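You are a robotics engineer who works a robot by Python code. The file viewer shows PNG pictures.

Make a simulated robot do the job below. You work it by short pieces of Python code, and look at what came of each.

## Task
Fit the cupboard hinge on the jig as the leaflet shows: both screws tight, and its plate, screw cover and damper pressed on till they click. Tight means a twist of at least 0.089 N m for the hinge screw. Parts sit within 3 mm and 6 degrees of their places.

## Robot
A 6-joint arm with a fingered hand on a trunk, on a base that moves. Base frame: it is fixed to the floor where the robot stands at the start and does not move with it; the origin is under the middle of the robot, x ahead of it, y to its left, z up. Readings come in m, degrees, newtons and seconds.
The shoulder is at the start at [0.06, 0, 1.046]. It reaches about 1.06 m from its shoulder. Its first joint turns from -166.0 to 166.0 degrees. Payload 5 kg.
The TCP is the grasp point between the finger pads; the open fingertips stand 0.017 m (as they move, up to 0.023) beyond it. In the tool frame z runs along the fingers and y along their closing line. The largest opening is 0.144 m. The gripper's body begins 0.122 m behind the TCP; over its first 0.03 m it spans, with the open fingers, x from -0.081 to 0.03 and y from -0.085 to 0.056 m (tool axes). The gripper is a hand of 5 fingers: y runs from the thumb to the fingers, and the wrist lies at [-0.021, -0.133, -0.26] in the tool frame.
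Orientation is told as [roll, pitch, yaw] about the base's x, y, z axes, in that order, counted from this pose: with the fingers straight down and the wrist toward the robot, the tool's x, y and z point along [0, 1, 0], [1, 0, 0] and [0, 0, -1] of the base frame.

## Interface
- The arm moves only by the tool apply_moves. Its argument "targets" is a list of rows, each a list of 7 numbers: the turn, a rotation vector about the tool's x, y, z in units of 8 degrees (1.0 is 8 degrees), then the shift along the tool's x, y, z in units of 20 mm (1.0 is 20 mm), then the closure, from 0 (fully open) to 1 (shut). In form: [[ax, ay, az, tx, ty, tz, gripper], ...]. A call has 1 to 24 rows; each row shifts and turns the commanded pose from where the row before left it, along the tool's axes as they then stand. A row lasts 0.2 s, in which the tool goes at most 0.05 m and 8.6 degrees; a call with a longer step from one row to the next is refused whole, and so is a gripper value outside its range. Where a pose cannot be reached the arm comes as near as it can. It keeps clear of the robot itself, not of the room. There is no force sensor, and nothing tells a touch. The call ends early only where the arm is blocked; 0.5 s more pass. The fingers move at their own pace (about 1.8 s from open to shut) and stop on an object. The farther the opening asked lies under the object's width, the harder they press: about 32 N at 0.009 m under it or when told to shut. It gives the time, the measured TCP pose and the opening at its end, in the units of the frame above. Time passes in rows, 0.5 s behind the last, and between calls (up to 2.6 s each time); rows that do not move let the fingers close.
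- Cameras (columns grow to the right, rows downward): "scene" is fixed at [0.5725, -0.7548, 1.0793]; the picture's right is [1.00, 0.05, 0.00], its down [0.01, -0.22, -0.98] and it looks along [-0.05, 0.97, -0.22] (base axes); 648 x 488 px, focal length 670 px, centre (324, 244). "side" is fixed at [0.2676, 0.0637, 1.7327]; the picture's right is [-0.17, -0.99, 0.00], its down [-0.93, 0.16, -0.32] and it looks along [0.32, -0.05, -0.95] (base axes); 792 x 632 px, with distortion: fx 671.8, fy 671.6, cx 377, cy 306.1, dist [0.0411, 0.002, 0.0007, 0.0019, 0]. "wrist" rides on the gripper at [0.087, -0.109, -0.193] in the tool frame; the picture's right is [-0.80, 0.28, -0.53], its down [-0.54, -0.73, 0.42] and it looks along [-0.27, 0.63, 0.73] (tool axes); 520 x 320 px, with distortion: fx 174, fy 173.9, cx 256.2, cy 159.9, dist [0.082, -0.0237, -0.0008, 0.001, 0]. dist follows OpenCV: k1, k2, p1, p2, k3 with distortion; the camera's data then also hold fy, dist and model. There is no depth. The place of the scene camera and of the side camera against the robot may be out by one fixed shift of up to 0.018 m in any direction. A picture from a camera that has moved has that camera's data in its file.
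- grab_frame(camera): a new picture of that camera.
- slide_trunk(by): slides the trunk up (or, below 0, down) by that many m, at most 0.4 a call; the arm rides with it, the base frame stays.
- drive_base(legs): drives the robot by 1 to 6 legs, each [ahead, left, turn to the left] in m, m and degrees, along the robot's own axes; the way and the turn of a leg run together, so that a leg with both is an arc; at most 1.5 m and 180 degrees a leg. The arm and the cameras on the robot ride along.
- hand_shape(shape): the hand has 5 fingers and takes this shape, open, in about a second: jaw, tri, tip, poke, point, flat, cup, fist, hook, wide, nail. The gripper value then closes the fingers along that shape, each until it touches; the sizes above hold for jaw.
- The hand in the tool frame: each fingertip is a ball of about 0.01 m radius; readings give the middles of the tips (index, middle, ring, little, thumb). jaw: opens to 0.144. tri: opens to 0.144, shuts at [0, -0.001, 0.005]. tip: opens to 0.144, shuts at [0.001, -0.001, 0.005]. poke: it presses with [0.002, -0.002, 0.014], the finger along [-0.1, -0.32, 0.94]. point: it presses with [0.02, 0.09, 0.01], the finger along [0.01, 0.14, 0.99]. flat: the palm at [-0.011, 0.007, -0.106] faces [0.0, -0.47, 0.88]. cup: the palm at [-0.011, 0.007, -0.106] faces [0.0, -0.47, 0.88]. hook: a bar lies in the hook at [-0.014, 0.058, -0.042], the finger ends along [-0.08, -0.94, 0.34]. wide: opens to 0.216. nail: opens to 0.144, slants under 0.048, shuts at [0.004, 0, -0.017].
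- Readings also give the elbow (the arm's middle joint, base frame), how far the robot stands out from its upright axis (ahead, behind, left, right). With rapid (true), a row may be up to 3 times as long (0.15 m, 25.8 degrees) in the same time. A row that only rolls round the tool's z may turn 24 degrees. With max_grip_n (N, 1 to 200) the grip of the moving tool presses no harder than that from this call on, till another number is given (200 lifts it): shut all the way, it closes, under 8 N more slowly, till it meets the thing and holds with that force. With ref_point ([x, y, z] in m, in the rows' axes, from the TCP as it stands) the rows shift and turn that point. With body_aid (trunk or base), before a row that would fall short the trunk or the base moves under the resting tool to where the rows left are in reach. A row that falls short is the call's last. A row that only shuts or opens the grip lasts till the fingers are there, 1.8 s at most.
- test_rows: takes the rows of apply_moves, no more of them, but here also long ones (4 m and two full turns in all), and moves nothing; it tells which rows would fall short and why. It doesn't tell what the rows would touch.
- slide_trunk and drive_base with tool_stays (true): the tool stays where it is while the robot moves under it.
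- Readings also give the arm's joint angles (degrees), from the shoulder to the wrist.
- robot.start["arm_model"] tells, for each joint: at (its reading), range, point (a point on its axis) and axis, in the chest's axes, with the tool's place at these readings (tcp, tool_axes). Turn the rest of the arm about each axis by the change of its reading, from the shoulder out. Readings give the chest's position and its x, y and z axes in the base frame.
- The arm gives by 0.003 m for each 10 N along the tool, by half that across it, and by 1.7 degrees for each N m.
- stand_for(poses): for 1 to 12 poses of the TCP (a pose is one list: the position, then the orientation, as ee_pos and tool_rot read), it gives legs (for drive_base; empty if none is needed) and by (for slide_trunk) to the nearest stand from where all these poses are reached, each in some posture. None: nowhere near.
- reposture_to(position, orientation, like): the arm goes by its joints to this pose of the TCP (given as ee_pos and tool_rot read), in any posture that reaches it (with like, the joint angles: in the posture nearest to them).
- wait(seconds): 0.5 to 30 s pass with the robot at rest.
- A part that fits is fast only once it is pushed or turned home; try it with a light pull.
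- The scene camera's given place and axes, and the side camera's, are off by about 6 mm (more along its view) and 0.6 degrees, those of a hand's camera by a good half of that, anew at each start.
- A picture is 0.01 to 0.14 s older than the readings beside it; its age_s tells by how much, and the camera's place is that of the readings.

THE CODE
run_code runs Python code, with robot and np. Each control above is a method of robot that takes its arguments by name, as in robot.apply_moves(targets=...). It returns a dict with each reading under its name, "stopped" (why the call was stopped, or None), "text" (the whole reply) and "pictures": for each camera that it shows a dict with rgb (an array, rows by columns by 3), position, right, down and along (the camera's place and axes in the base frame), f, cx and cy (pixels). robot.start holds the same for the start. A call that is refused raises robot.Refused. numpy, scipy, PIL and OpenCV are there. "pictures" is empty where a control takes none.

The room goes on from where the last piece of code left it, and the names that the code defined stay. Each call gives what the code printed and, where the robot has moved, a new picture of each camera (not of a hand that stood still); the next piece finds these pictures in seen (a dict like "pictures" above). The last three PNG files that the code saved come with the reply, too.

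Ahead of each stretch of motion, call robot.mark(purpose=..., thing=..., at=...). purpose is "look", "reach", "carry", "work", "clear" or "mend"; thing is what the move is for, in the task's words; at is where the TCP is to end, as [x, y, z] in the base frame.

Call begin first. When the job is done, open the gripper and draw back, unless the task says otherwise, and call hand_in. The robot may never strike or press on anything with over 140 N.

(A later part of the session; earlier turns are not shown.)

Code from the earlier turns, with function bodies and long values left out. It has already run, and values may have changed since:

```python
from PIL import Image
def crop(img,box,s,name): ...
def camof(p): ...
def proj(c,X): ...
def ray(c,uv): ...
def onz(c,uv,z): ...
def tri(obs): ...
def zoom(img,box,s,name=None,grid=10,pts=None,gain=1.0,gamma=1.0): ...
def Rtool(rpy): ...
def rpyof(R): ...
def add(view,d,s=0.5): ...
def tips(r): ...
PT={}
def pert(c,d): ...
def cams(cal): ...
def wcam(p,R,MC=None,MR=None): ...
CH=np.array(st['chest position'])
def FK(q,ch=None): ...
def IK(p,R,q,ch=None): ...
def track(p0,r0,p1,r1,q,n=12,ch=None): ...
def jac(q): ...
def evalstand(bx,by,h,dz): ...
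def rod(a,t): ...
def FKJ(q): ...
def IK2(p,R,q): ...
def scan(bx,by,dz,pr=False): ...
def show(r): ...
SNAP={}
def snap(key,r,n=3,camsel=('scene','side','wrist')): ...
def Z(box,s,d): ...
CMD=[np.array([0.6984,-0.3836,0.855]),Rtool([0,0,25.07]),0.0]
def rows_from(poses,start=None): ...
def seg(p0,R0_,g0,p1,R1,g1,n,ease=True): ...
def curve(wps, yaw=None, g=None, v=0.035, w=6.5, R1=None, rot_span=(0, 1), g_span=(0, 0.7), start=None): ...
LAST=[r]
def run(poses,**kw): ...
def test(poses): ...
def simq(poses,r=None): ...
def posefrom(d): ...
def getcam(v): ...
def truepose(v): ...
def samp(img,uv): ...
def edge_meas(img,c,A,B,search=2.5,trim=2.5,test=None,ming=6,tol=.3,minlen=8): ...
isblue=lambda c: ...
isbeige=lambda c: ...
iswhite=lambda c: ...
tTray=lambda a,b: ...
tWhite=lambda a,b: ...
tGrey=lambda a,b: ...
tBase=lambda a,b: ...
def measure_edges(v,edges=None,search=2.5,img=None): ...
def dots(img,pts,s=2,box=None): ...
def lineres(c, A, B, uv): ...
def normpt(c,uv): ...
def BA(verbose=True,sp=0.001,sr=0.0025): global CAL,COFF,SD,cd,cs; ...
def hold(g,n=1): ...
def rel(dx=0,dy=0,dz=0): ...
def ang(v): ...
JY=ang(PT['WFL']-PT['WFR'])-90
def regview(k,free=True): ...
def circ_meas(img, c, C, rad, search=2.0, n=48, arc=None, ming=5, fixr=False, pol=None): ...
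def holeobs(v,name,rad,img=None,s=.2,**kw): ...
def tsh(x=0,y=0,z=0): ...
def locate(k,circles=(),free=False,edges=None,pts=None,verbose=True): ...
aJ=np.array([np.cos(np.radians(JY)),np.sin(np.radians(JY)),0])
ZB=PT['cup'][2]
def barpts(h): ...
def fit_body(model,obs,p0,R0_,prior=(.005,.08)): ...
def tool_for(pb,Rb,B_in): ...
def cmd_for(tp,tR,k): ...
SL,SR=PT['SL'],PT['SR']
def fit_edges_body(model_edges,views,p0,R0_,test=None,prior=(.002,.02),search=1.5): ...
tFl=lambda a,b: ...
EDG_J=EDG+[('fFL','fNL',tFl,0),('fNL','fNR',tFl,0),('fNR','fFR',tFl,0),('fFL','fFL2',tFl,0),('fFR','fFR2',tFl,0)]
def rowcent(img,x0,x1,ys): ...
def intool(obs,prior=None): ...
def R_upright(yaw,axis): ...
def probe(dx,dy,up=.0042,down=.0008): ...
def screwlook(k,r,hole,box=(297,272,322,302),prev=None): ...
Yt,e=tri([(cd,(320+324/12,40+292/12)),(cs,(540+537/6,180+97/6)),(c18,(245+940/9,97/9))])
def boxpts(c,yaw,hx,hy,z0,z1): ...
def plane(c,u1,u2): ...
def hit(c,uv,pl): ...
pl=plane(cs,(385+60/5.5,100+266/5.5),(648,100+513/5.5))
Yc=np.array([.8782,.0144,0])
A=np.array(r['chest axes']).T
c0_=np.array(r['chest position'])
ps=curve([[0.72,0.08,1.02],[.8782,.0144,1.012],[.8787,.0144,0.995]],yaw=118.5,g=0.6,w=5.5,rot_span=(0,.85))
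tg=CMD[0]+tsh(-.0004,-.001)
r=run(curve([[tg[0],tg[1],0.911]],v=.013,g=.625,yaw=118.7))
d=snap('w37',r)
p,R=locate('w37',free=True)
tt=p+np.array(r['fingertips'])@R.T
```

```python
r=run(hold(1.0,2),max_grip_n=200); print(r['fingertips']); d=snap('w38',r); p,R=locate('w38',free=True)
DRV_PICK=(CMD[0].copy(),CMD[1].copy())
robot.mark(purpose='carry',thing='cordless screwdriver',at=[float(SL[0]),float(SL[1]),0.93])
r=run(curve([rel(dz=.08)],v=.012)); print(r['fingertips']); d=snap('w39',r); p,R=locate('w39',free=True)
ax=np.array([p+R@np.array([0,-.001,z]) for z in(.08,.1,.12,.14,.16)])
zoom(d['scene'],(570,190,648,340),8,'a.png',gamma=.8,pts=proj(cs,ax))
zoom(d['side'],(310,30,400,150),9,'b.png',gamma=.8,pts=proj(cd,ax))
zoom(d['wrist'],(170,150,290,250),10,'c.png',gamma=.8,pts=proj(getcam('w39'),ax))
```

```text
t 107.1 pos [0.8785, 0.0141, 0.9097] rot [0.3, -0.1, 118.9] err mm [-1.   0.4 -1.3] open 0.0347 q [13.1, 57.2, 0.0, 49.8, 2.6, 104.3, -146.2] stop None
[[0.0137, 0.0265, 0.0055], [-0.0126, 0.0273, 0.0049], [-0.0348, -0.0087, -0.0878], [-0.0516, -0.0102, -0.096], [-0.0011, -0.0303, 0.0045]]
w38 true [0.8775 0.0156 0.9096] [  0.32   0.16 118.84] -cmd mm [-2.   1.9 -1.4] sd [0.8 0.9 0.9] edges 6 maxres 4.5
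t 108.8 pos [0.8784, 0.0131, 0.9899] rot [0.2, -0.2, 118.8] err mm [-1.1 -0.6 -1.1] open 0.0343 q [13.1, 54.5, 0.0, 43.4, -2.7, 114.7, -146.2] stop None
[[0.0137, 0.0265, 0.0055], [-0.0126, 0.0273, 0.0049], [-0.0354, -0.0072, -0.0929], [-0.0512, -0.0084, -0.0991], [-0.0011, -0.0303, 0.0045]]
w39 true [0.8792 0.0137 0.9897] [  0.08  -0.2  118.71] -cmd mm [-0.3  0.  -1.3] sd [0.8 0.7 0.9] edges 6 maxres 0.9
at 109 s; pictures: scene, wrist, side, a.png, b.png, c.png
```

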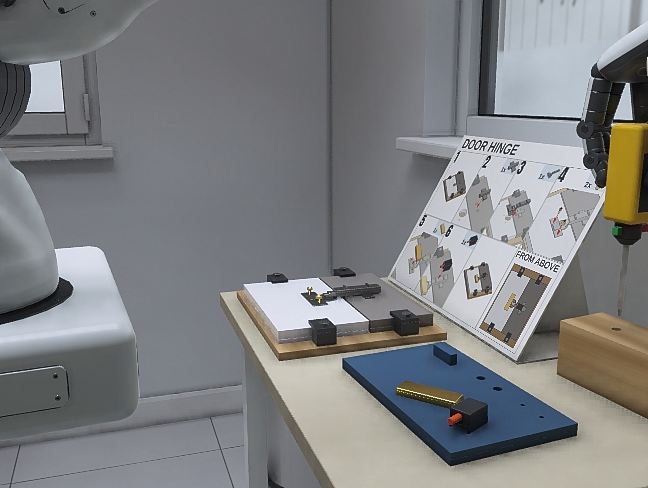

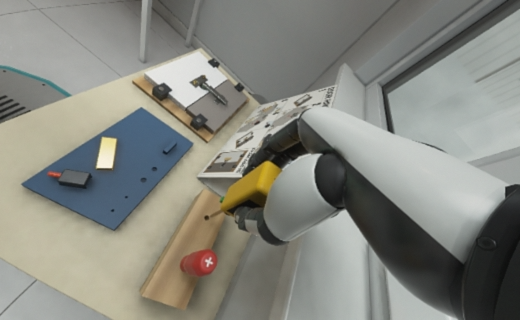

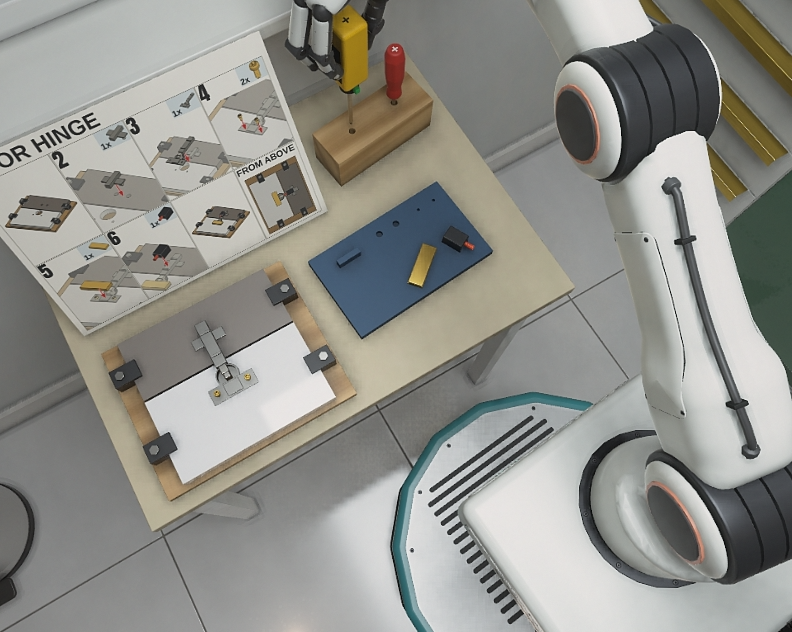

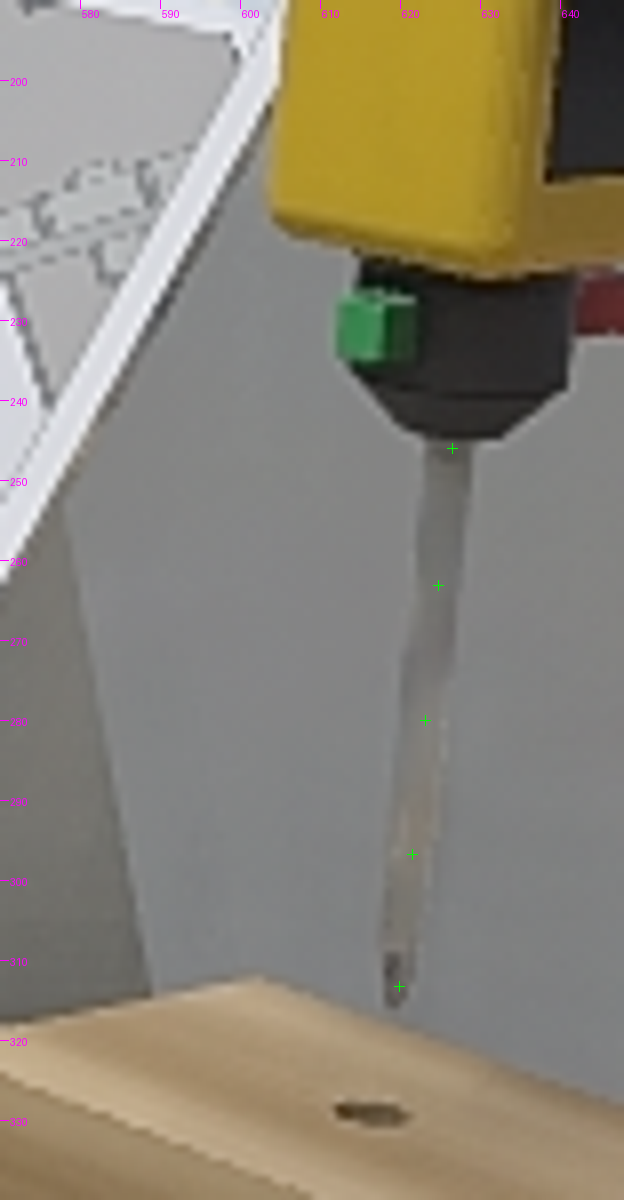

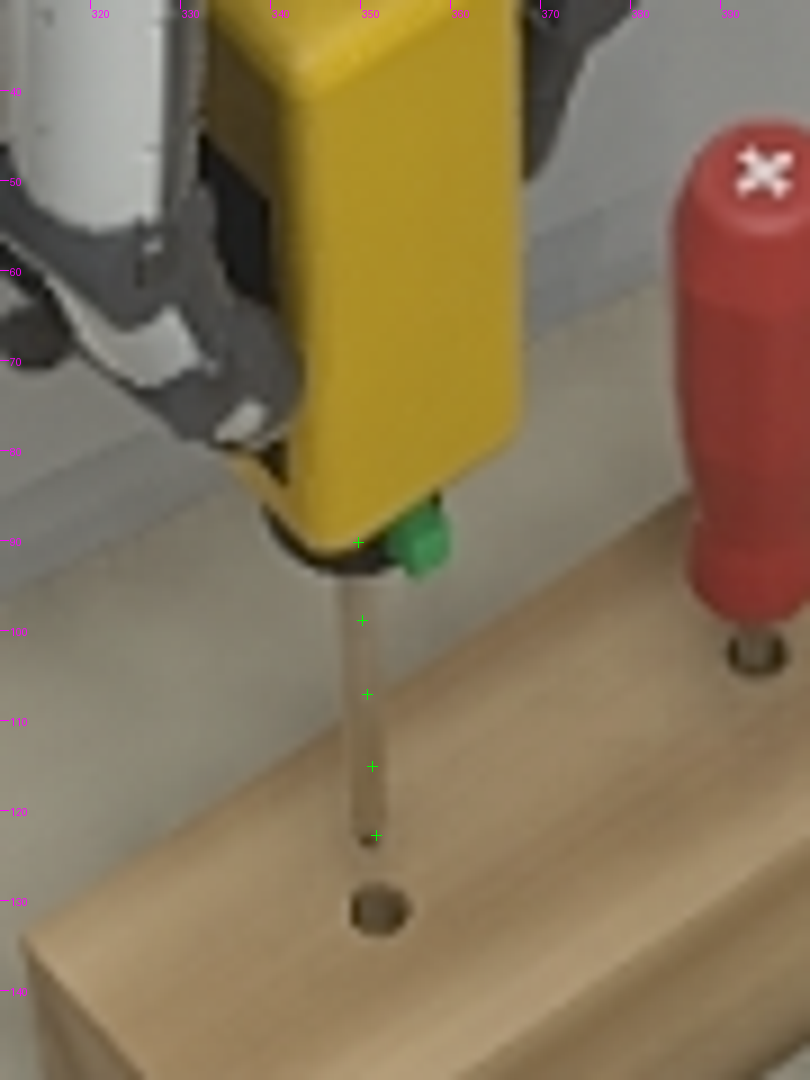

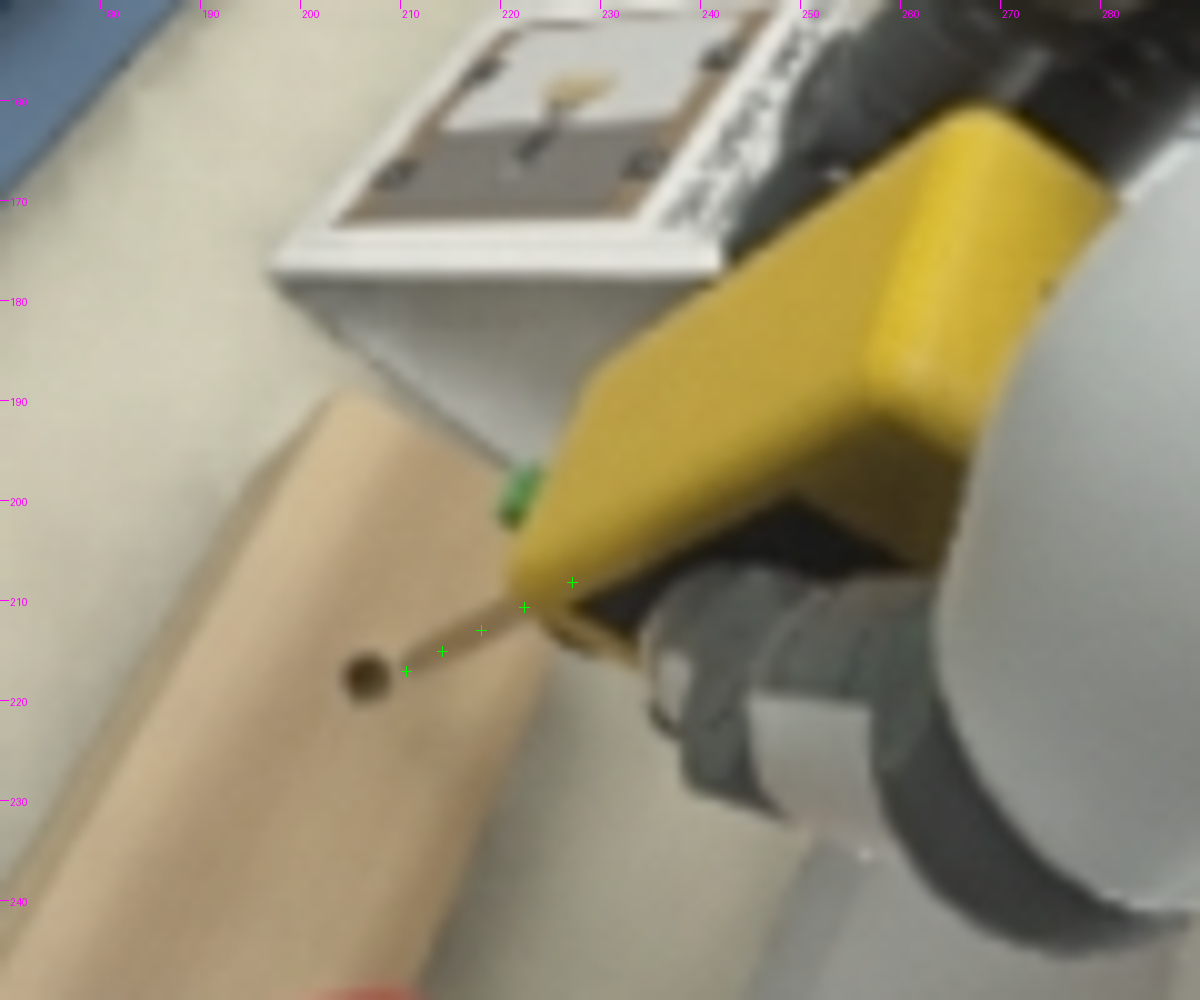

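```python
bt=intool([('scene','w39',np.array([570+395/8,190+1008/8]),np.array([.4,.5])),('side','w39',np.array([310+368/9,30+846/9]),np.array([.4,.6])),('wrist','w39',np.array([209.8,216.8]),np.array([.7,.4]))])
R1=Rtool([0,0,JY+90]); ZH=ZB+.0128
tgt=np.r_[SL[:2],ZH+.005]-R1@bt-np.array([-.0004,.0004,-.001])
ps=curve([[0.72,0.02,0.995],[tgt[0]+.01,tgt[1]-.02,0.985],tgt],R1=R1,v=.03)
test(ps); simq(ps)
r=run(ps); print(r['fingertips'])
def bitlook(k,r,S,zh=None):
    d=snap(k,r); p,R=locate(k,free=True,edges=EDG_J); t=p+R@bt; print('bit off',((t-S)*1e3).round(1))
    pts=np.array([t,p+R@(bt-[0,0,.03]),np.r_[S[:2],ZH if zh is None else zh]]); im=Image.new('RGB',(1560,1000))
    for i,(cn,c) in enumerate((('scene',cs),('side',cd),('wrist',getcam(k)))):
        u=proj(c,np.r_[S[:2],ZB+.012]).round().astype(int); box=(u[0]-13,u[1]-32,u[0]+13,u[1]+18) if cn!='wrist' else (u[0]-10,u[1]-25,u[0]+16,u[1]+25)
        im.paste(zoom(d[cn],box,20,gamma=.85,pts=proj(c,pts)),(520*i,0))
    im.save('a.png'); return p,R
p,R=bitlook('w40',r,SL)
```

```text
in tool [ -0.74   0.18 163.59] sd [0.56 0.43 0.61] res [-0.3 -0.2  0.3  0.5  1.1  0.7]
every row is in reach
fingertips at the last pose, as now bent (base frame): [[0.477, 0.288, 0.947], [0.501, 0.297, 0.948], [0.535, 0.274, 1.046], [0.55, 0.278, 1.053], [0.509, 0.239, 0.949]]
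end q [ -26.   18.    0.  108.   34.   51. -105.] minsv 0.065 max dq 8.4 e 0.0
t 113.2 pos [0.4989, 0.2668, 0.9529] rot [0.4, 0.0, 110.9] err mm [-0.7 -0.5 -0.4] open 0.0342 q [-26.4, 17.8, 0.0, 107.7, 33.9, 52.1, -105.0] stop None
[[0.0137, 0.0265, 0.0055], [-0.0126, 0.0273, 0.0049], [-0.0354, -0.0072, -0.0929], [-0.0512, -0.0084, -0.0991], [-0.0011, -0.0303, 0.0045]]
w40 true [0.4985 0.2678 0.953 ] [  0.41  -0.07 110.85] -cmd mm [-1.1  0.5 -0.3] sd [0.4 0.5 0.5] edges 7 maxres 1.0
bit off [-1.8 -0.1 18.5]
at 113 s; pictures: scene, wrist, side, a.png
```

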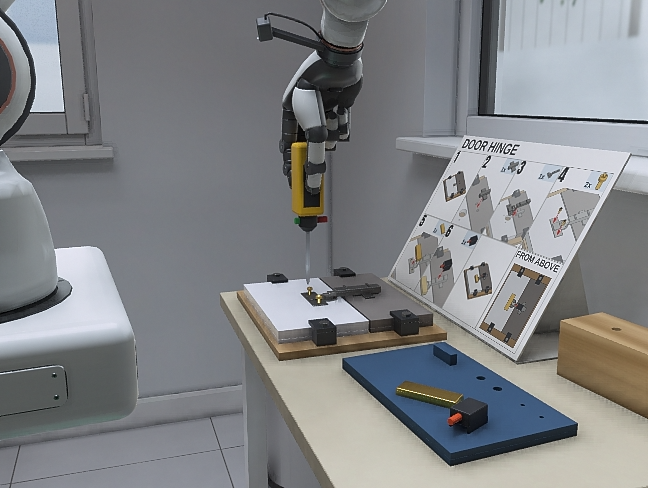

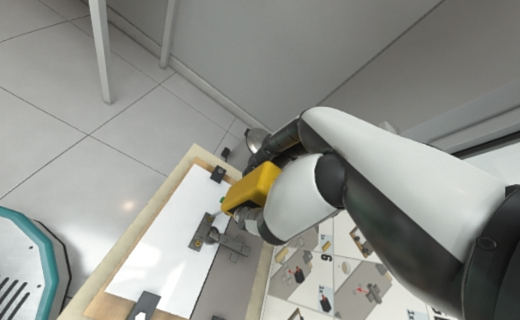

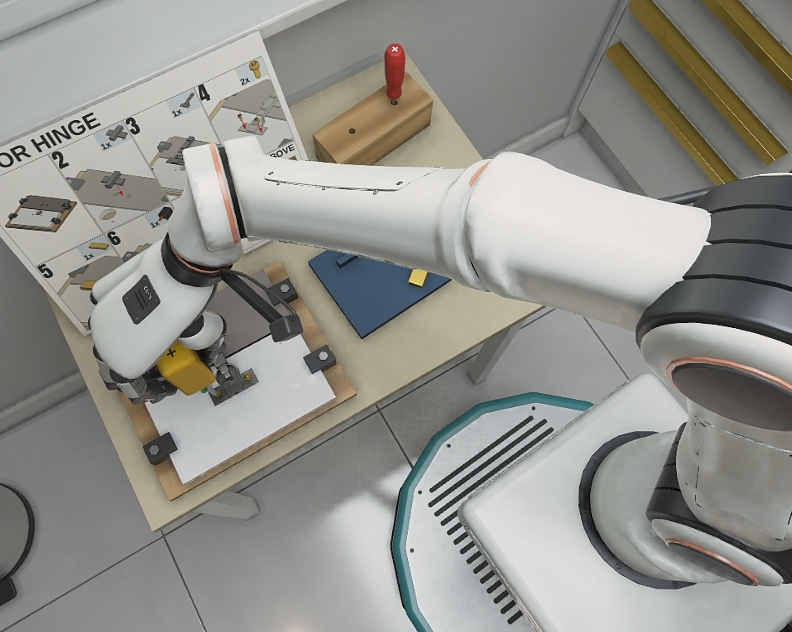

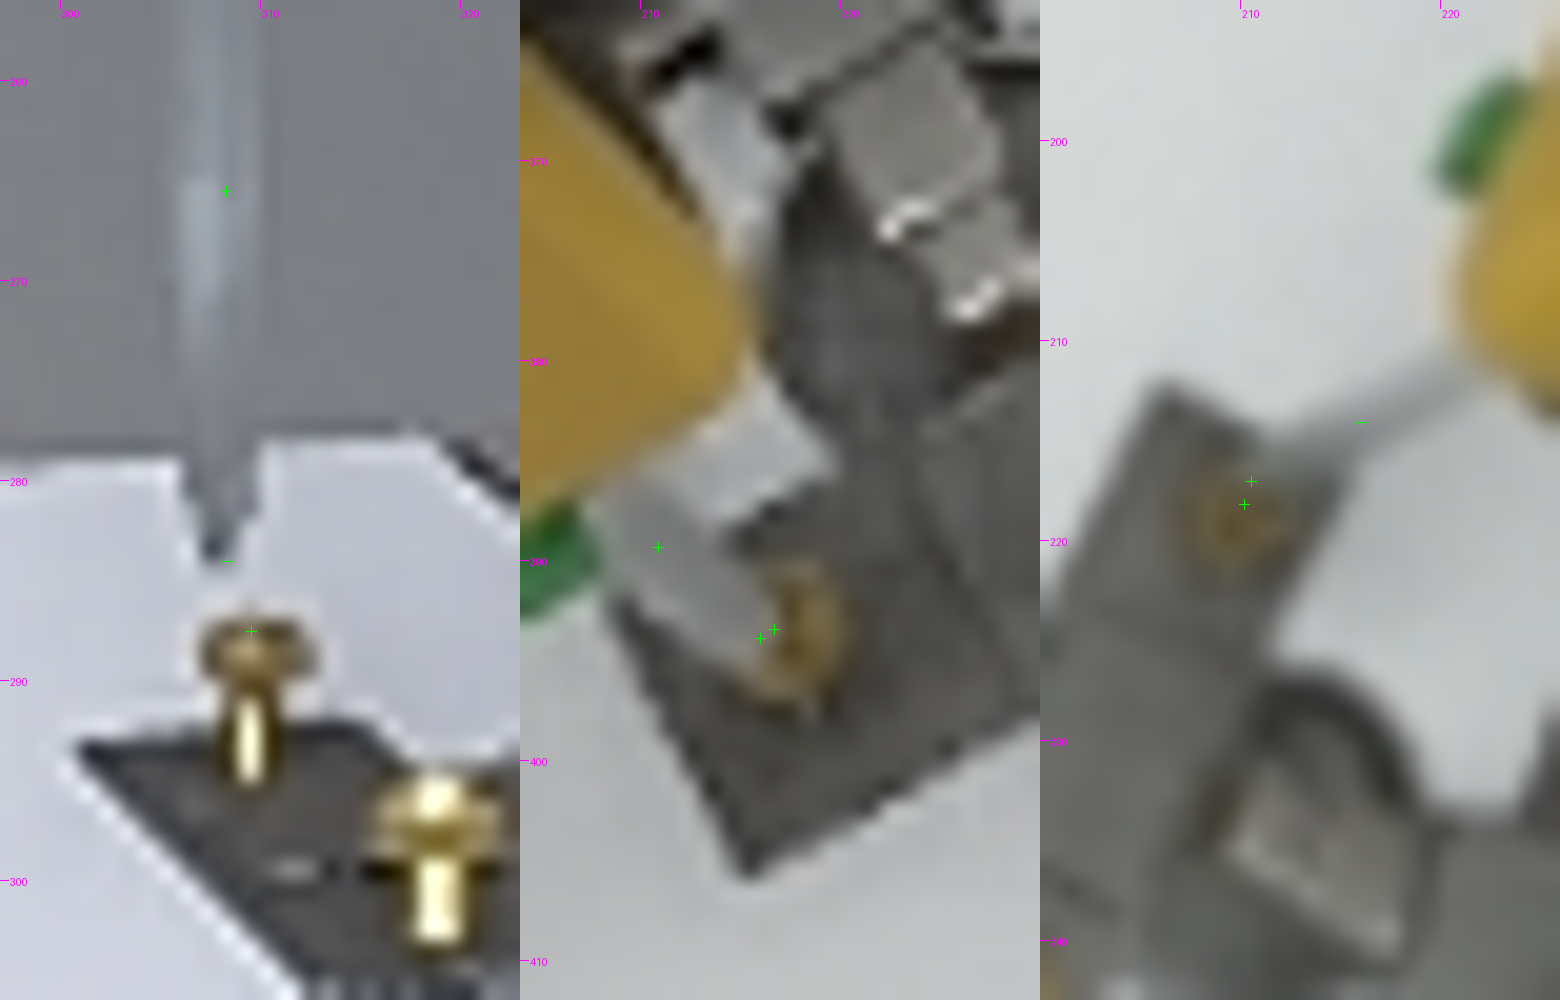

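```python
def shaft_prof(k,cn,zs,w=5):
    p,R=truepose(k); c={'scene':cs,'side':cd}.get(cn) or getcam(k); a=proj(c,p+R@(bt-[0,0,.05])); b=proj(c,p+R@bt); t=(b-a)/np.linalg.norm(b-a); n=np.array([-t[1],t[0]]); o=np.arange(-w,w+.01,.5)
    print(cn,'normal',n.round(2)); print('      ',o)
    for z in zs:
        u=proj(c,p+R@(bt-[0,0,z])); print(z,samp(SNAP[k][cn],u+o[:,None]*n).mean(1).round(0).astype(int))
shaft_prof('w40','side',(.04,.035,.03,.025,.02,.015,.01),4); shaft_prof('w40','wrist',(.05,.04,.03,.02),4); shaft_prof('w40','scene',(.008,.006,.004,.002,0,-.001),4)
zoom(SNAP['w36']['side'],(205,365,262,410),22,'b.png',pts=proj(cd,np.array([np.r_[SL[:2],ZH],np.r_[SR[:2],ZH]])))
```

```text
side normal [-0.67  0.75]
       [-4.  -3.5 -3.  -2.5 -2.  -1.5 -1.  -0.5  0.   0.5  1.   1.5  2.   2.5  3.   3.5  4. ]
0.04 [131 132 132 124 115 111 109 109 112 115 117 103  87  71  69  69  74]
0.035 [144 142 136 125 114 107 106 106 107 109 110 110 108 101  97 106 122]
0.03 [148 146 139 129 116 108 106 107 108 110 113 116 111 103  98  94 108]
0.025 [160 154 134 124 112 105 103 106 109 112 116 121 124 105  78  57  73]
0.02 [ 99  82  77  83  88  99 105 107 108 111 116 123 128 107  78  53  58]
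0.015 [ 53  51  49  67  84 100 103 106 108 111 116 118 110  91  71  58  53]
0.01 [ 57  61  67  77  85  96 101 103 104 108 111 112 106  93  77  66  59]
wrist normal [-0.47 -0.88]
       [-4.  -3.5 -3.  -2.5 -2.  -1.5 -1.  -0.5  0.   0.5  1.   1.5  2.   2.5  3.   3.5  4. ]
0.05 [172 171 170 165 158 150 143 141 145 151 159 169 178 185 189 189 190]
0.04 [169 168 167 163 153 143 137 135 142 150 160 171 180 185 189 190 191]
0.03 [168 167 165 158 147 135 128 124 132 142 154 168 180 187 192 194 195]
0.02 [155 144 127 111 103 100 100 106 115 125 139 158 176 188 196 197 196]
scene normal [-1.  0.]
       [-4.  -3.5 -3.  -2.5 -2.  -1.5 -1.  -0.5  0.   0.5  1.   1.5  2.   2.5  3.   3.5  4. ]
0.008 [186 184 183 189 184 148 119 114 110 110 109 108 116 155 182 177 173]
0.006 [185 186 188 195 190 152 122 120 117 110 104 103 115 169 208 201 196]
0.004 [185 186 187 191 185 151 124 117 111 106 109 137 164 186 201 196 192]
0.002 [185 186 186 189 190 191 182 140 105  95  99 150 190 194 197 195 193]
0 [185 185 185 187 188 192 189 163 140 128 128 172 205 199 194 193 192]
-0.001 [185 185 185 187 188 191 190 178 168 166 169 186 199 196 193 193 192]
at 113 s; pictures: b.png
```

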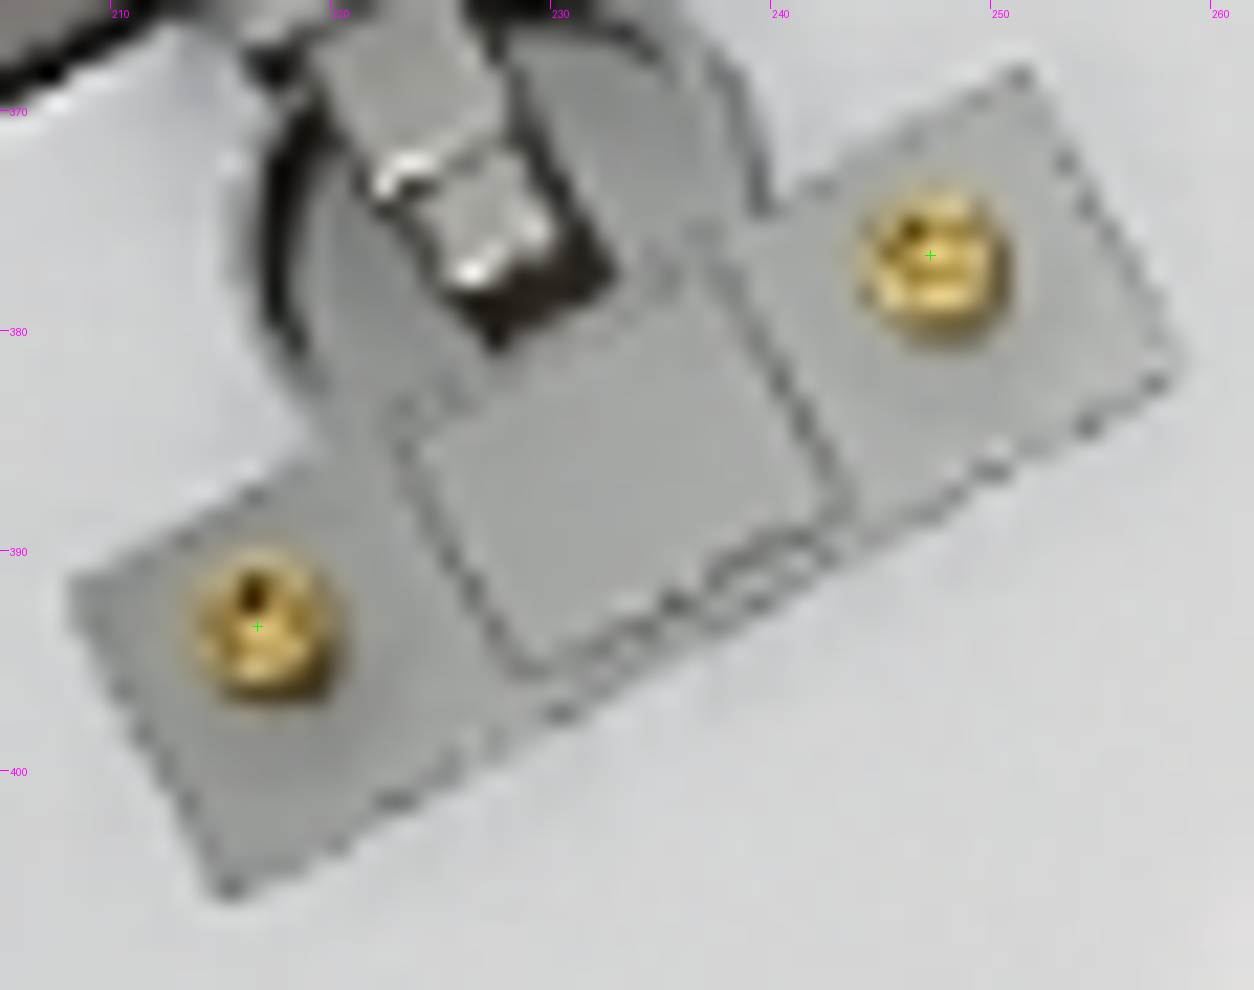

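```python
robot.mark(purpose="reach",thing="left hinge screw",at=[0.5022,0.267,0.951])
r=run(curve([rel(0.0026,-0.0003,-0.003)]))
p,R=bitlook('w41',r,PT['SL'])
```

```text
t 113.8 pos [0.5011, 0.2679, 0.9492] rot [0.4, 0.0, 111.0] err mm [-1.1  0.9 -1.1] open 0.0342 q [-26.2, 18.3, 0.0, 107.5, 34.1, 52.1, -105.5] stop None
w41 true [0.5007 0.2677 0.9499] [  0.43  -0.02 110.84] -cmd mm [-1.4  0.8 -0.4] sd [0.4 0.4 0.5] edges 7 maxres 1.1
bit off [ 0.4 -0.3 15.4]
at 114 s; pictures: scene, wrist, side, a.png
```

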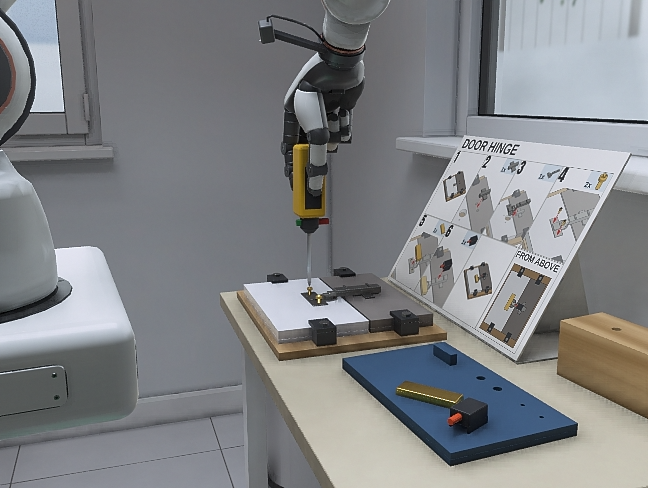

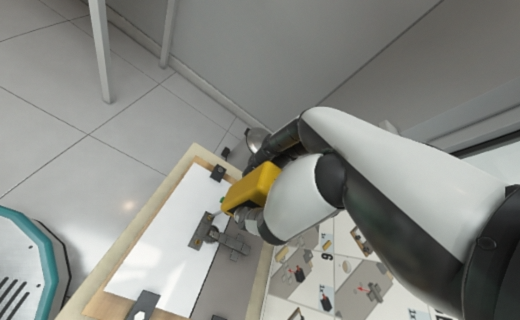

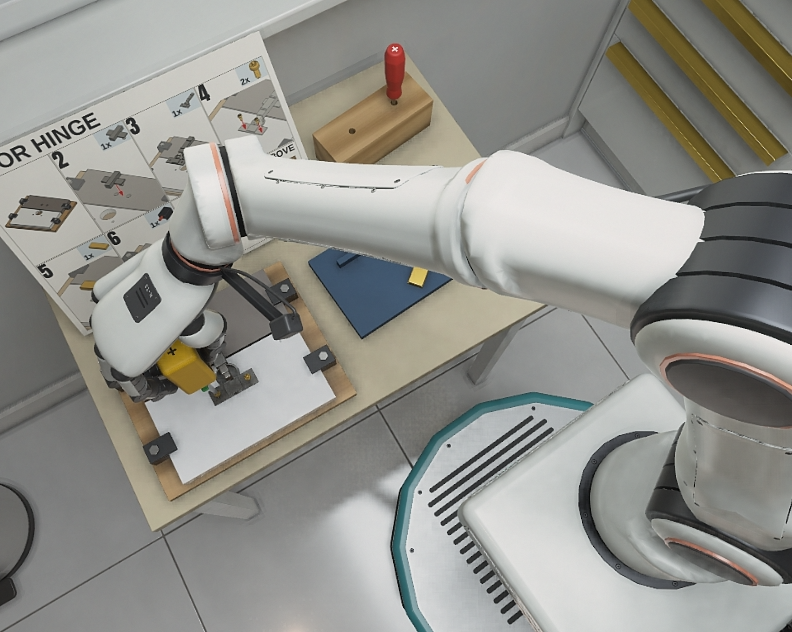

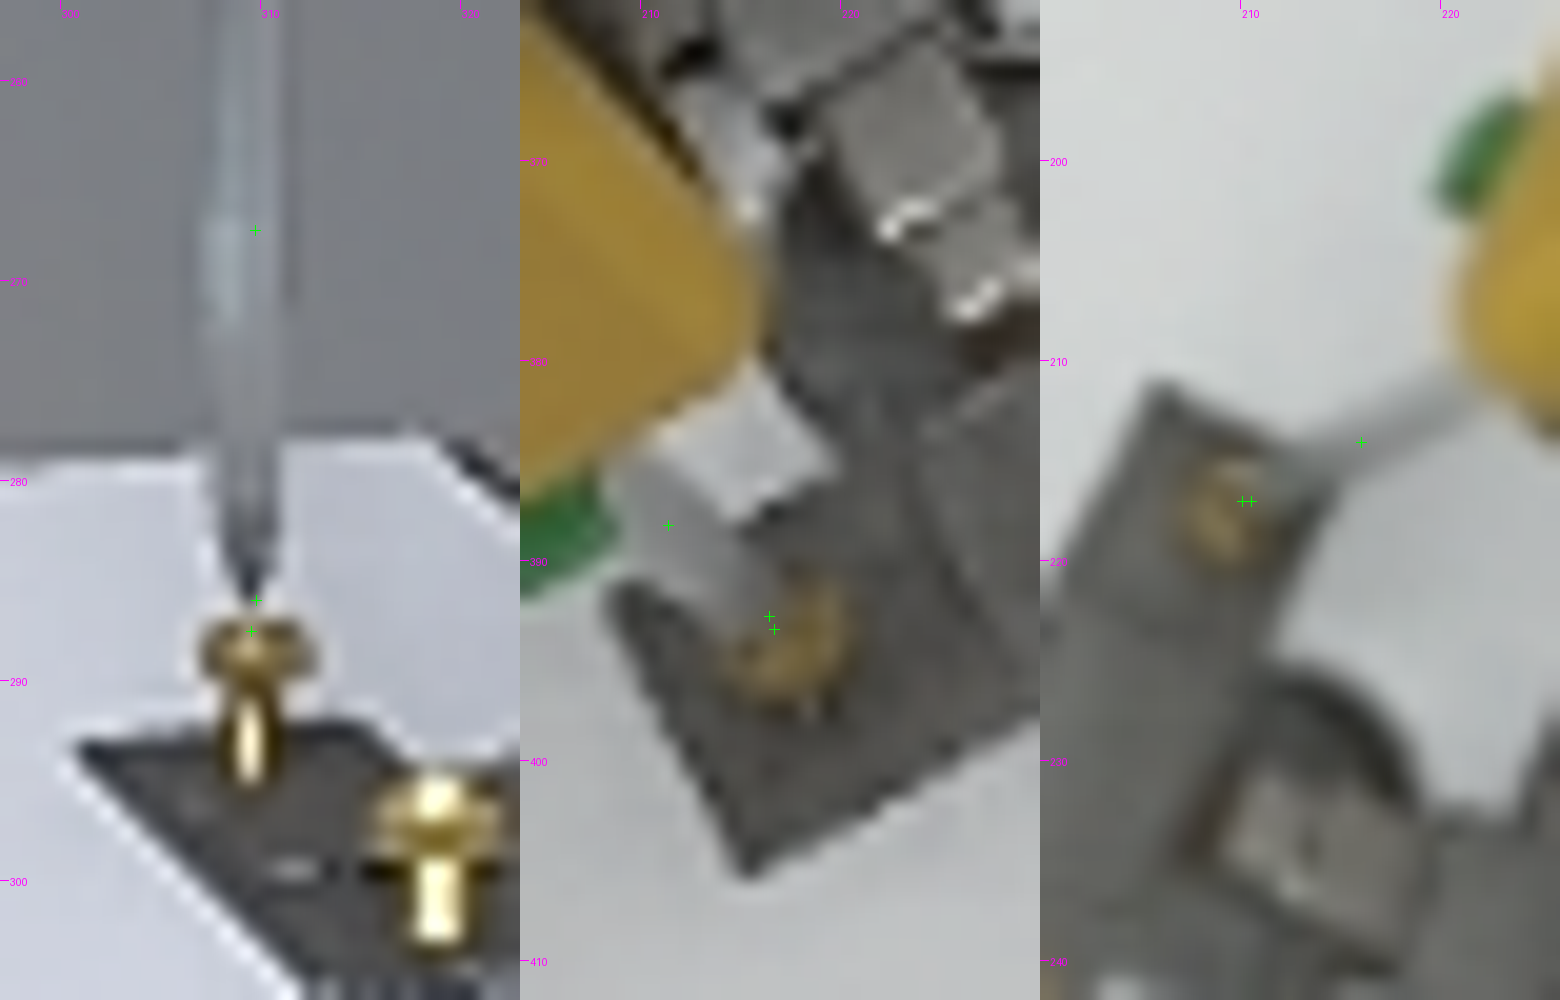

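```python
robot.mark(purpose="work",thing="left hinge screw",at=[0.5027,0.267,0.941])
r=run(curve([rel(0.0005,0,-0.002),rel(0.0005,0,-0.009)],v=0.002))
p,R=bitlook('w42',r,PT['SL'])
```

```text
t 115.0 pos [0.5019, 0.2675, 0.9455] rot [0.2, -0.2, 110.8] err mm [-0.8  0.5  4.2] open 0.0344 q [-26.1, 18.8, 0.0, 107.6, 34.9, 51.6, -106.1] stop None
w42 true [0.5014 0.2671 0.9429] [  0.3   -0.19 110.8 ] -cmd mm [-1.2  0.1  1.6] sd [0.4 0.4 0.5] edges 7 maxres 2.6
bit off [ 1.3 -0.4  8.4]
at 121 s; pictures: scene, wrist, side, a.png
```

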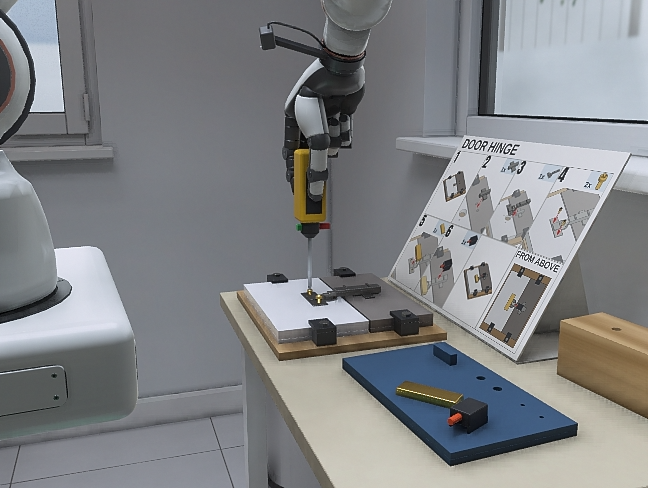

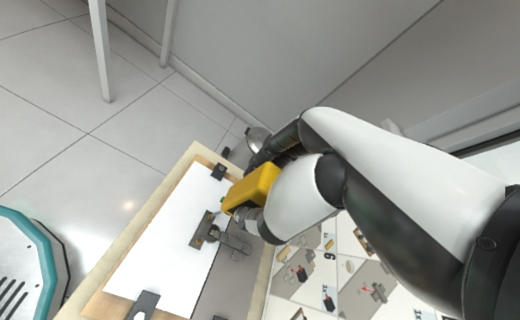

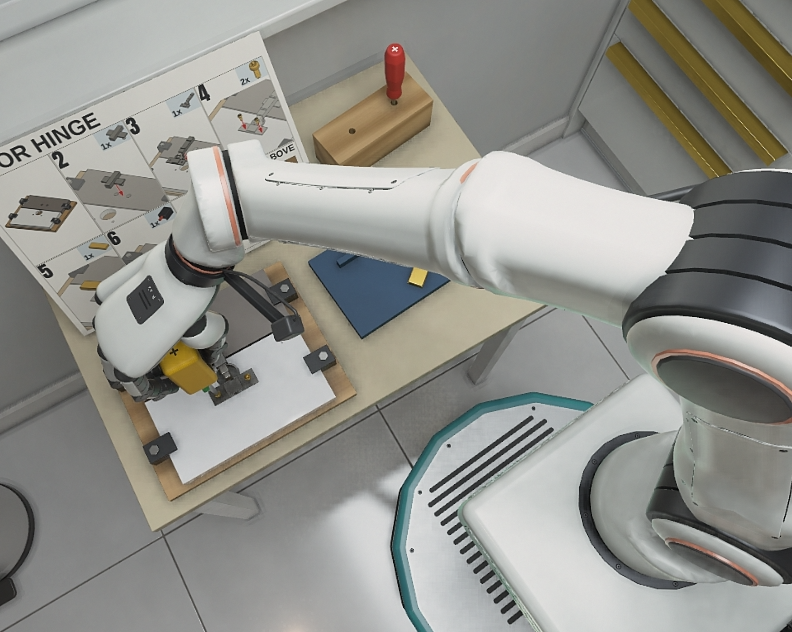

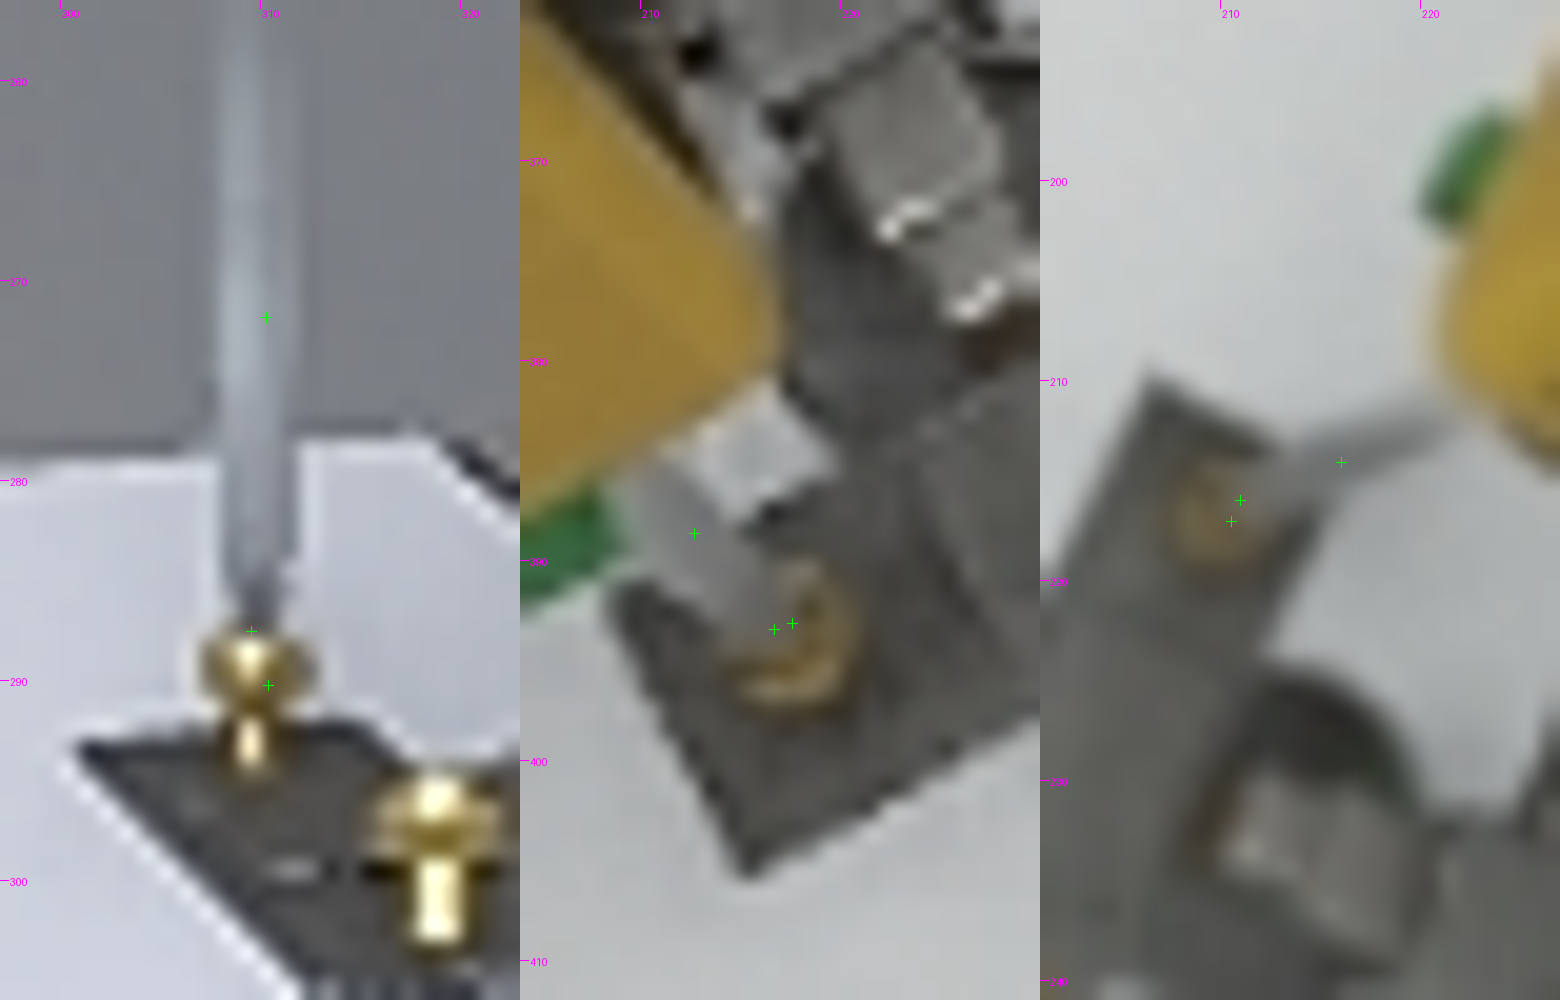

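```python
r=robot.grab_frame(camera='scene'); print(r['text'][:900])
p,R=bitlook('w43',r,PT['SL'])
im=Image.new('RGB',(1560,700))
for i,k in enumerate(('w41','w42','w43')): im.paste(zoom(SNAP[k]['scene'],(297,272,323,307),20,gamma=.85),(520*i,0))
im.save('b.png')
```

```text
taken
Traceback (most recent call last):
  File "code66", line 9, in bitlook
    d=snap(k,r); p,R=locate(k,free=True,edges=EDG_J); t=p+R@bt; print('bit off',((t-S)*1e3).round(1))
                     ~~~~~~^^^^^^^^^^^^^^^^^^^^^^^^^
  File "code27", line 3, in locate
    regview(k,free); DP[k]=np.zeros(6); p0,R0_=POSE[k]
    ~~~~~~~^^^^^^^^
  File "code24", line 5, in regview
    d=SNAP[k]; POSE[k]=posefrom(d); IMG[k]=d['wrist']
                       ~~~~~~~~^^^
  File "code17", line 3, in posefrom
    r=d['r']; c=camof(d['wrist_p']); R=c['R'].T@MR0; return np.array(r['ee_pos']),Rtool(r['tool_rot'])
                                                                     ~^^^^^^^^^^
KeyError: 'ee_pos'
at 121 s; pictures: none, as the robot has not moved
```

```python
p,R=bitlook('w43',LAST[0],PT['SL'])
im=Image.new('RGB',(1560,700))
for i,k in enumerate(('w41','w42','w43')): im.paste(zoom(SNAP[k]['scene'],(297,272,323,307),20,gamma=.85),(520*i,0))
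im.save('b.png')
```

```text
w43 true [0.5014 0.267  0.9427] [  0.3   -0.19 110.8 ] -cmd mm [-1.2  0.1  1.4] sd [0.4 0.4 0.5] edges 7 maxres 2.8
bit off [ 1.3 -0.4  8.2]
at 121 s; pictures: a.png, b.png
```

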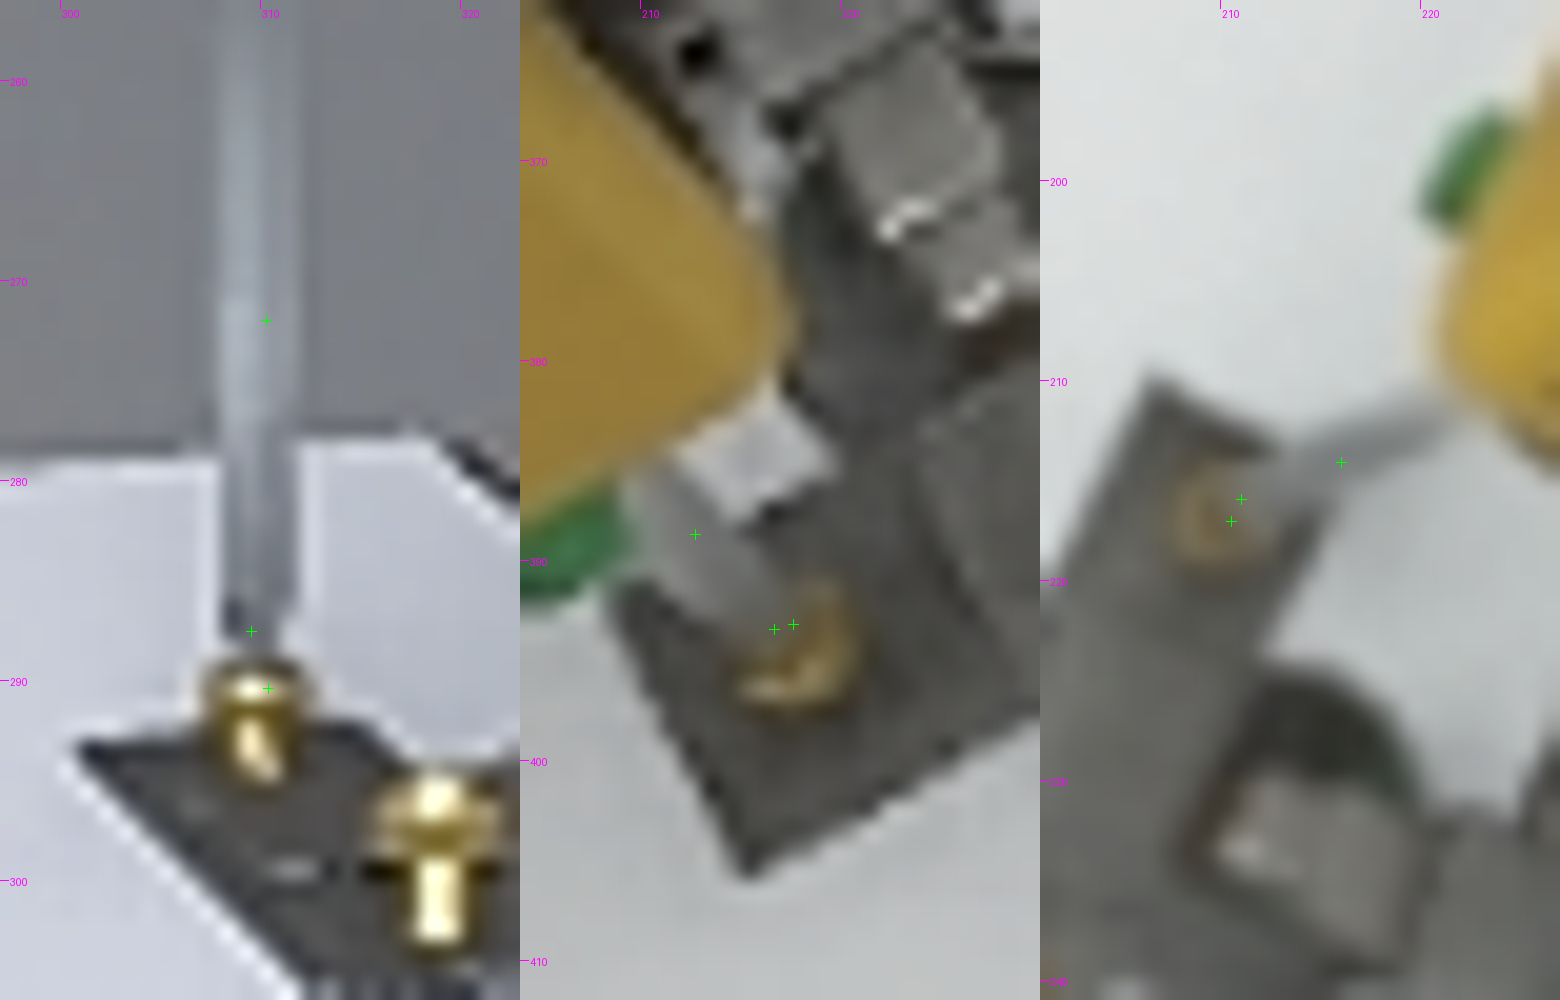

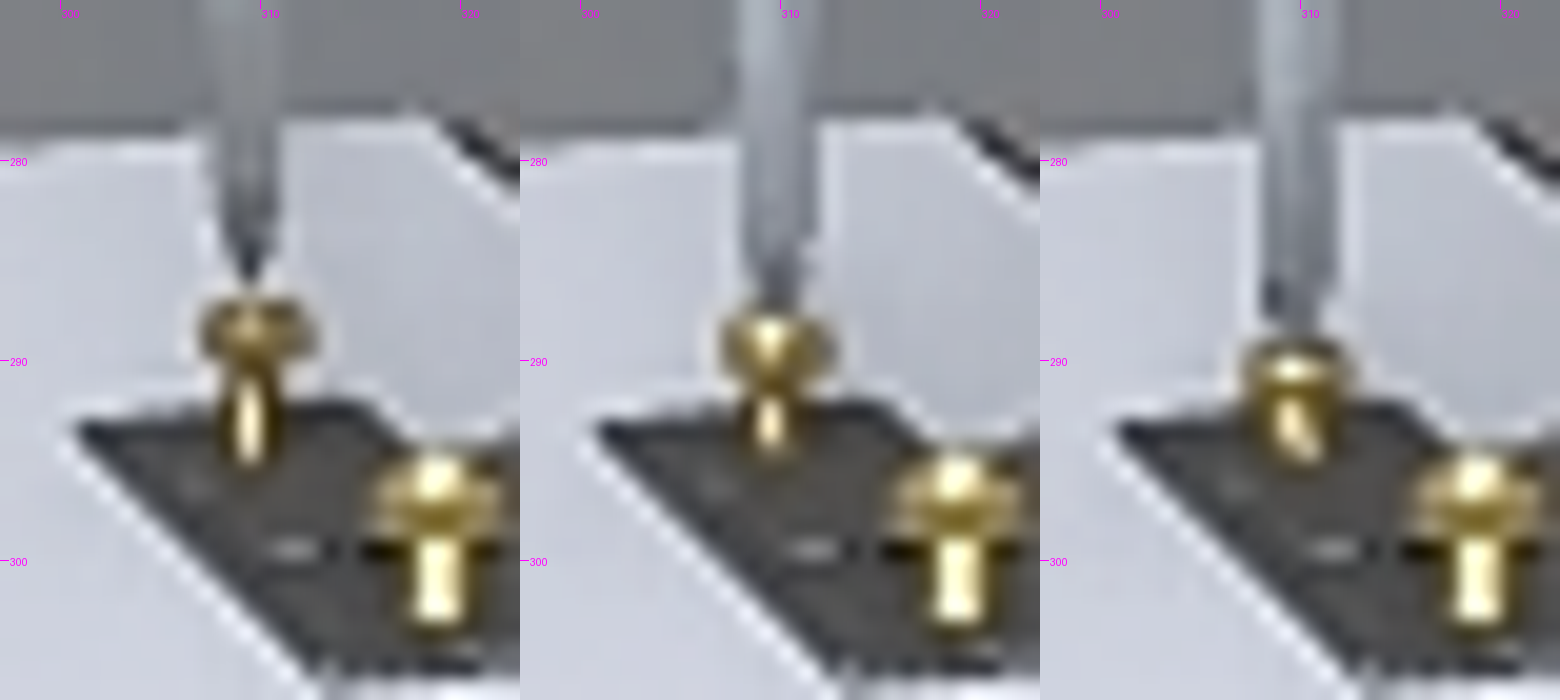

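```python
robot.mark(purpose="work",thing="left hinge screw",at=[0.5026,0.267,0.9327])
p0=CMD[0].copy(); P=[(p0+np.array([-0.0002,0,-0.0086])*min(1,s),CMD[1],1.0) for s in np.r_[.25,.45,np.linspace(.55,1,10),np.ones(12)]]
r=run(P)
p,R=bitlook('w44',r,PT['SL'],zh=ZB+.0053)
```

```text
t 125.5 pos [0.5021, 0.2668, 0.9375] rot [0.1, -0.1, 110.8] err mm [-0.4 -0.2  4.8] open 0.0342 q [-26.1, 19.5, 0.0, 107.9, 35.9, 50.6, -107.1] stop None
w44 true [0.5023 0.2673 0.9363] [  0.15  -0.14 110.77] -cmd mm [-0.1  0.3  3.6] sd [0.4 0.4 0.5] edges 7 maxres 1.2
bit off [ 2.7 -0.2  1.8]
at 132 s; pictures: scene, wrist, side, a.png
```

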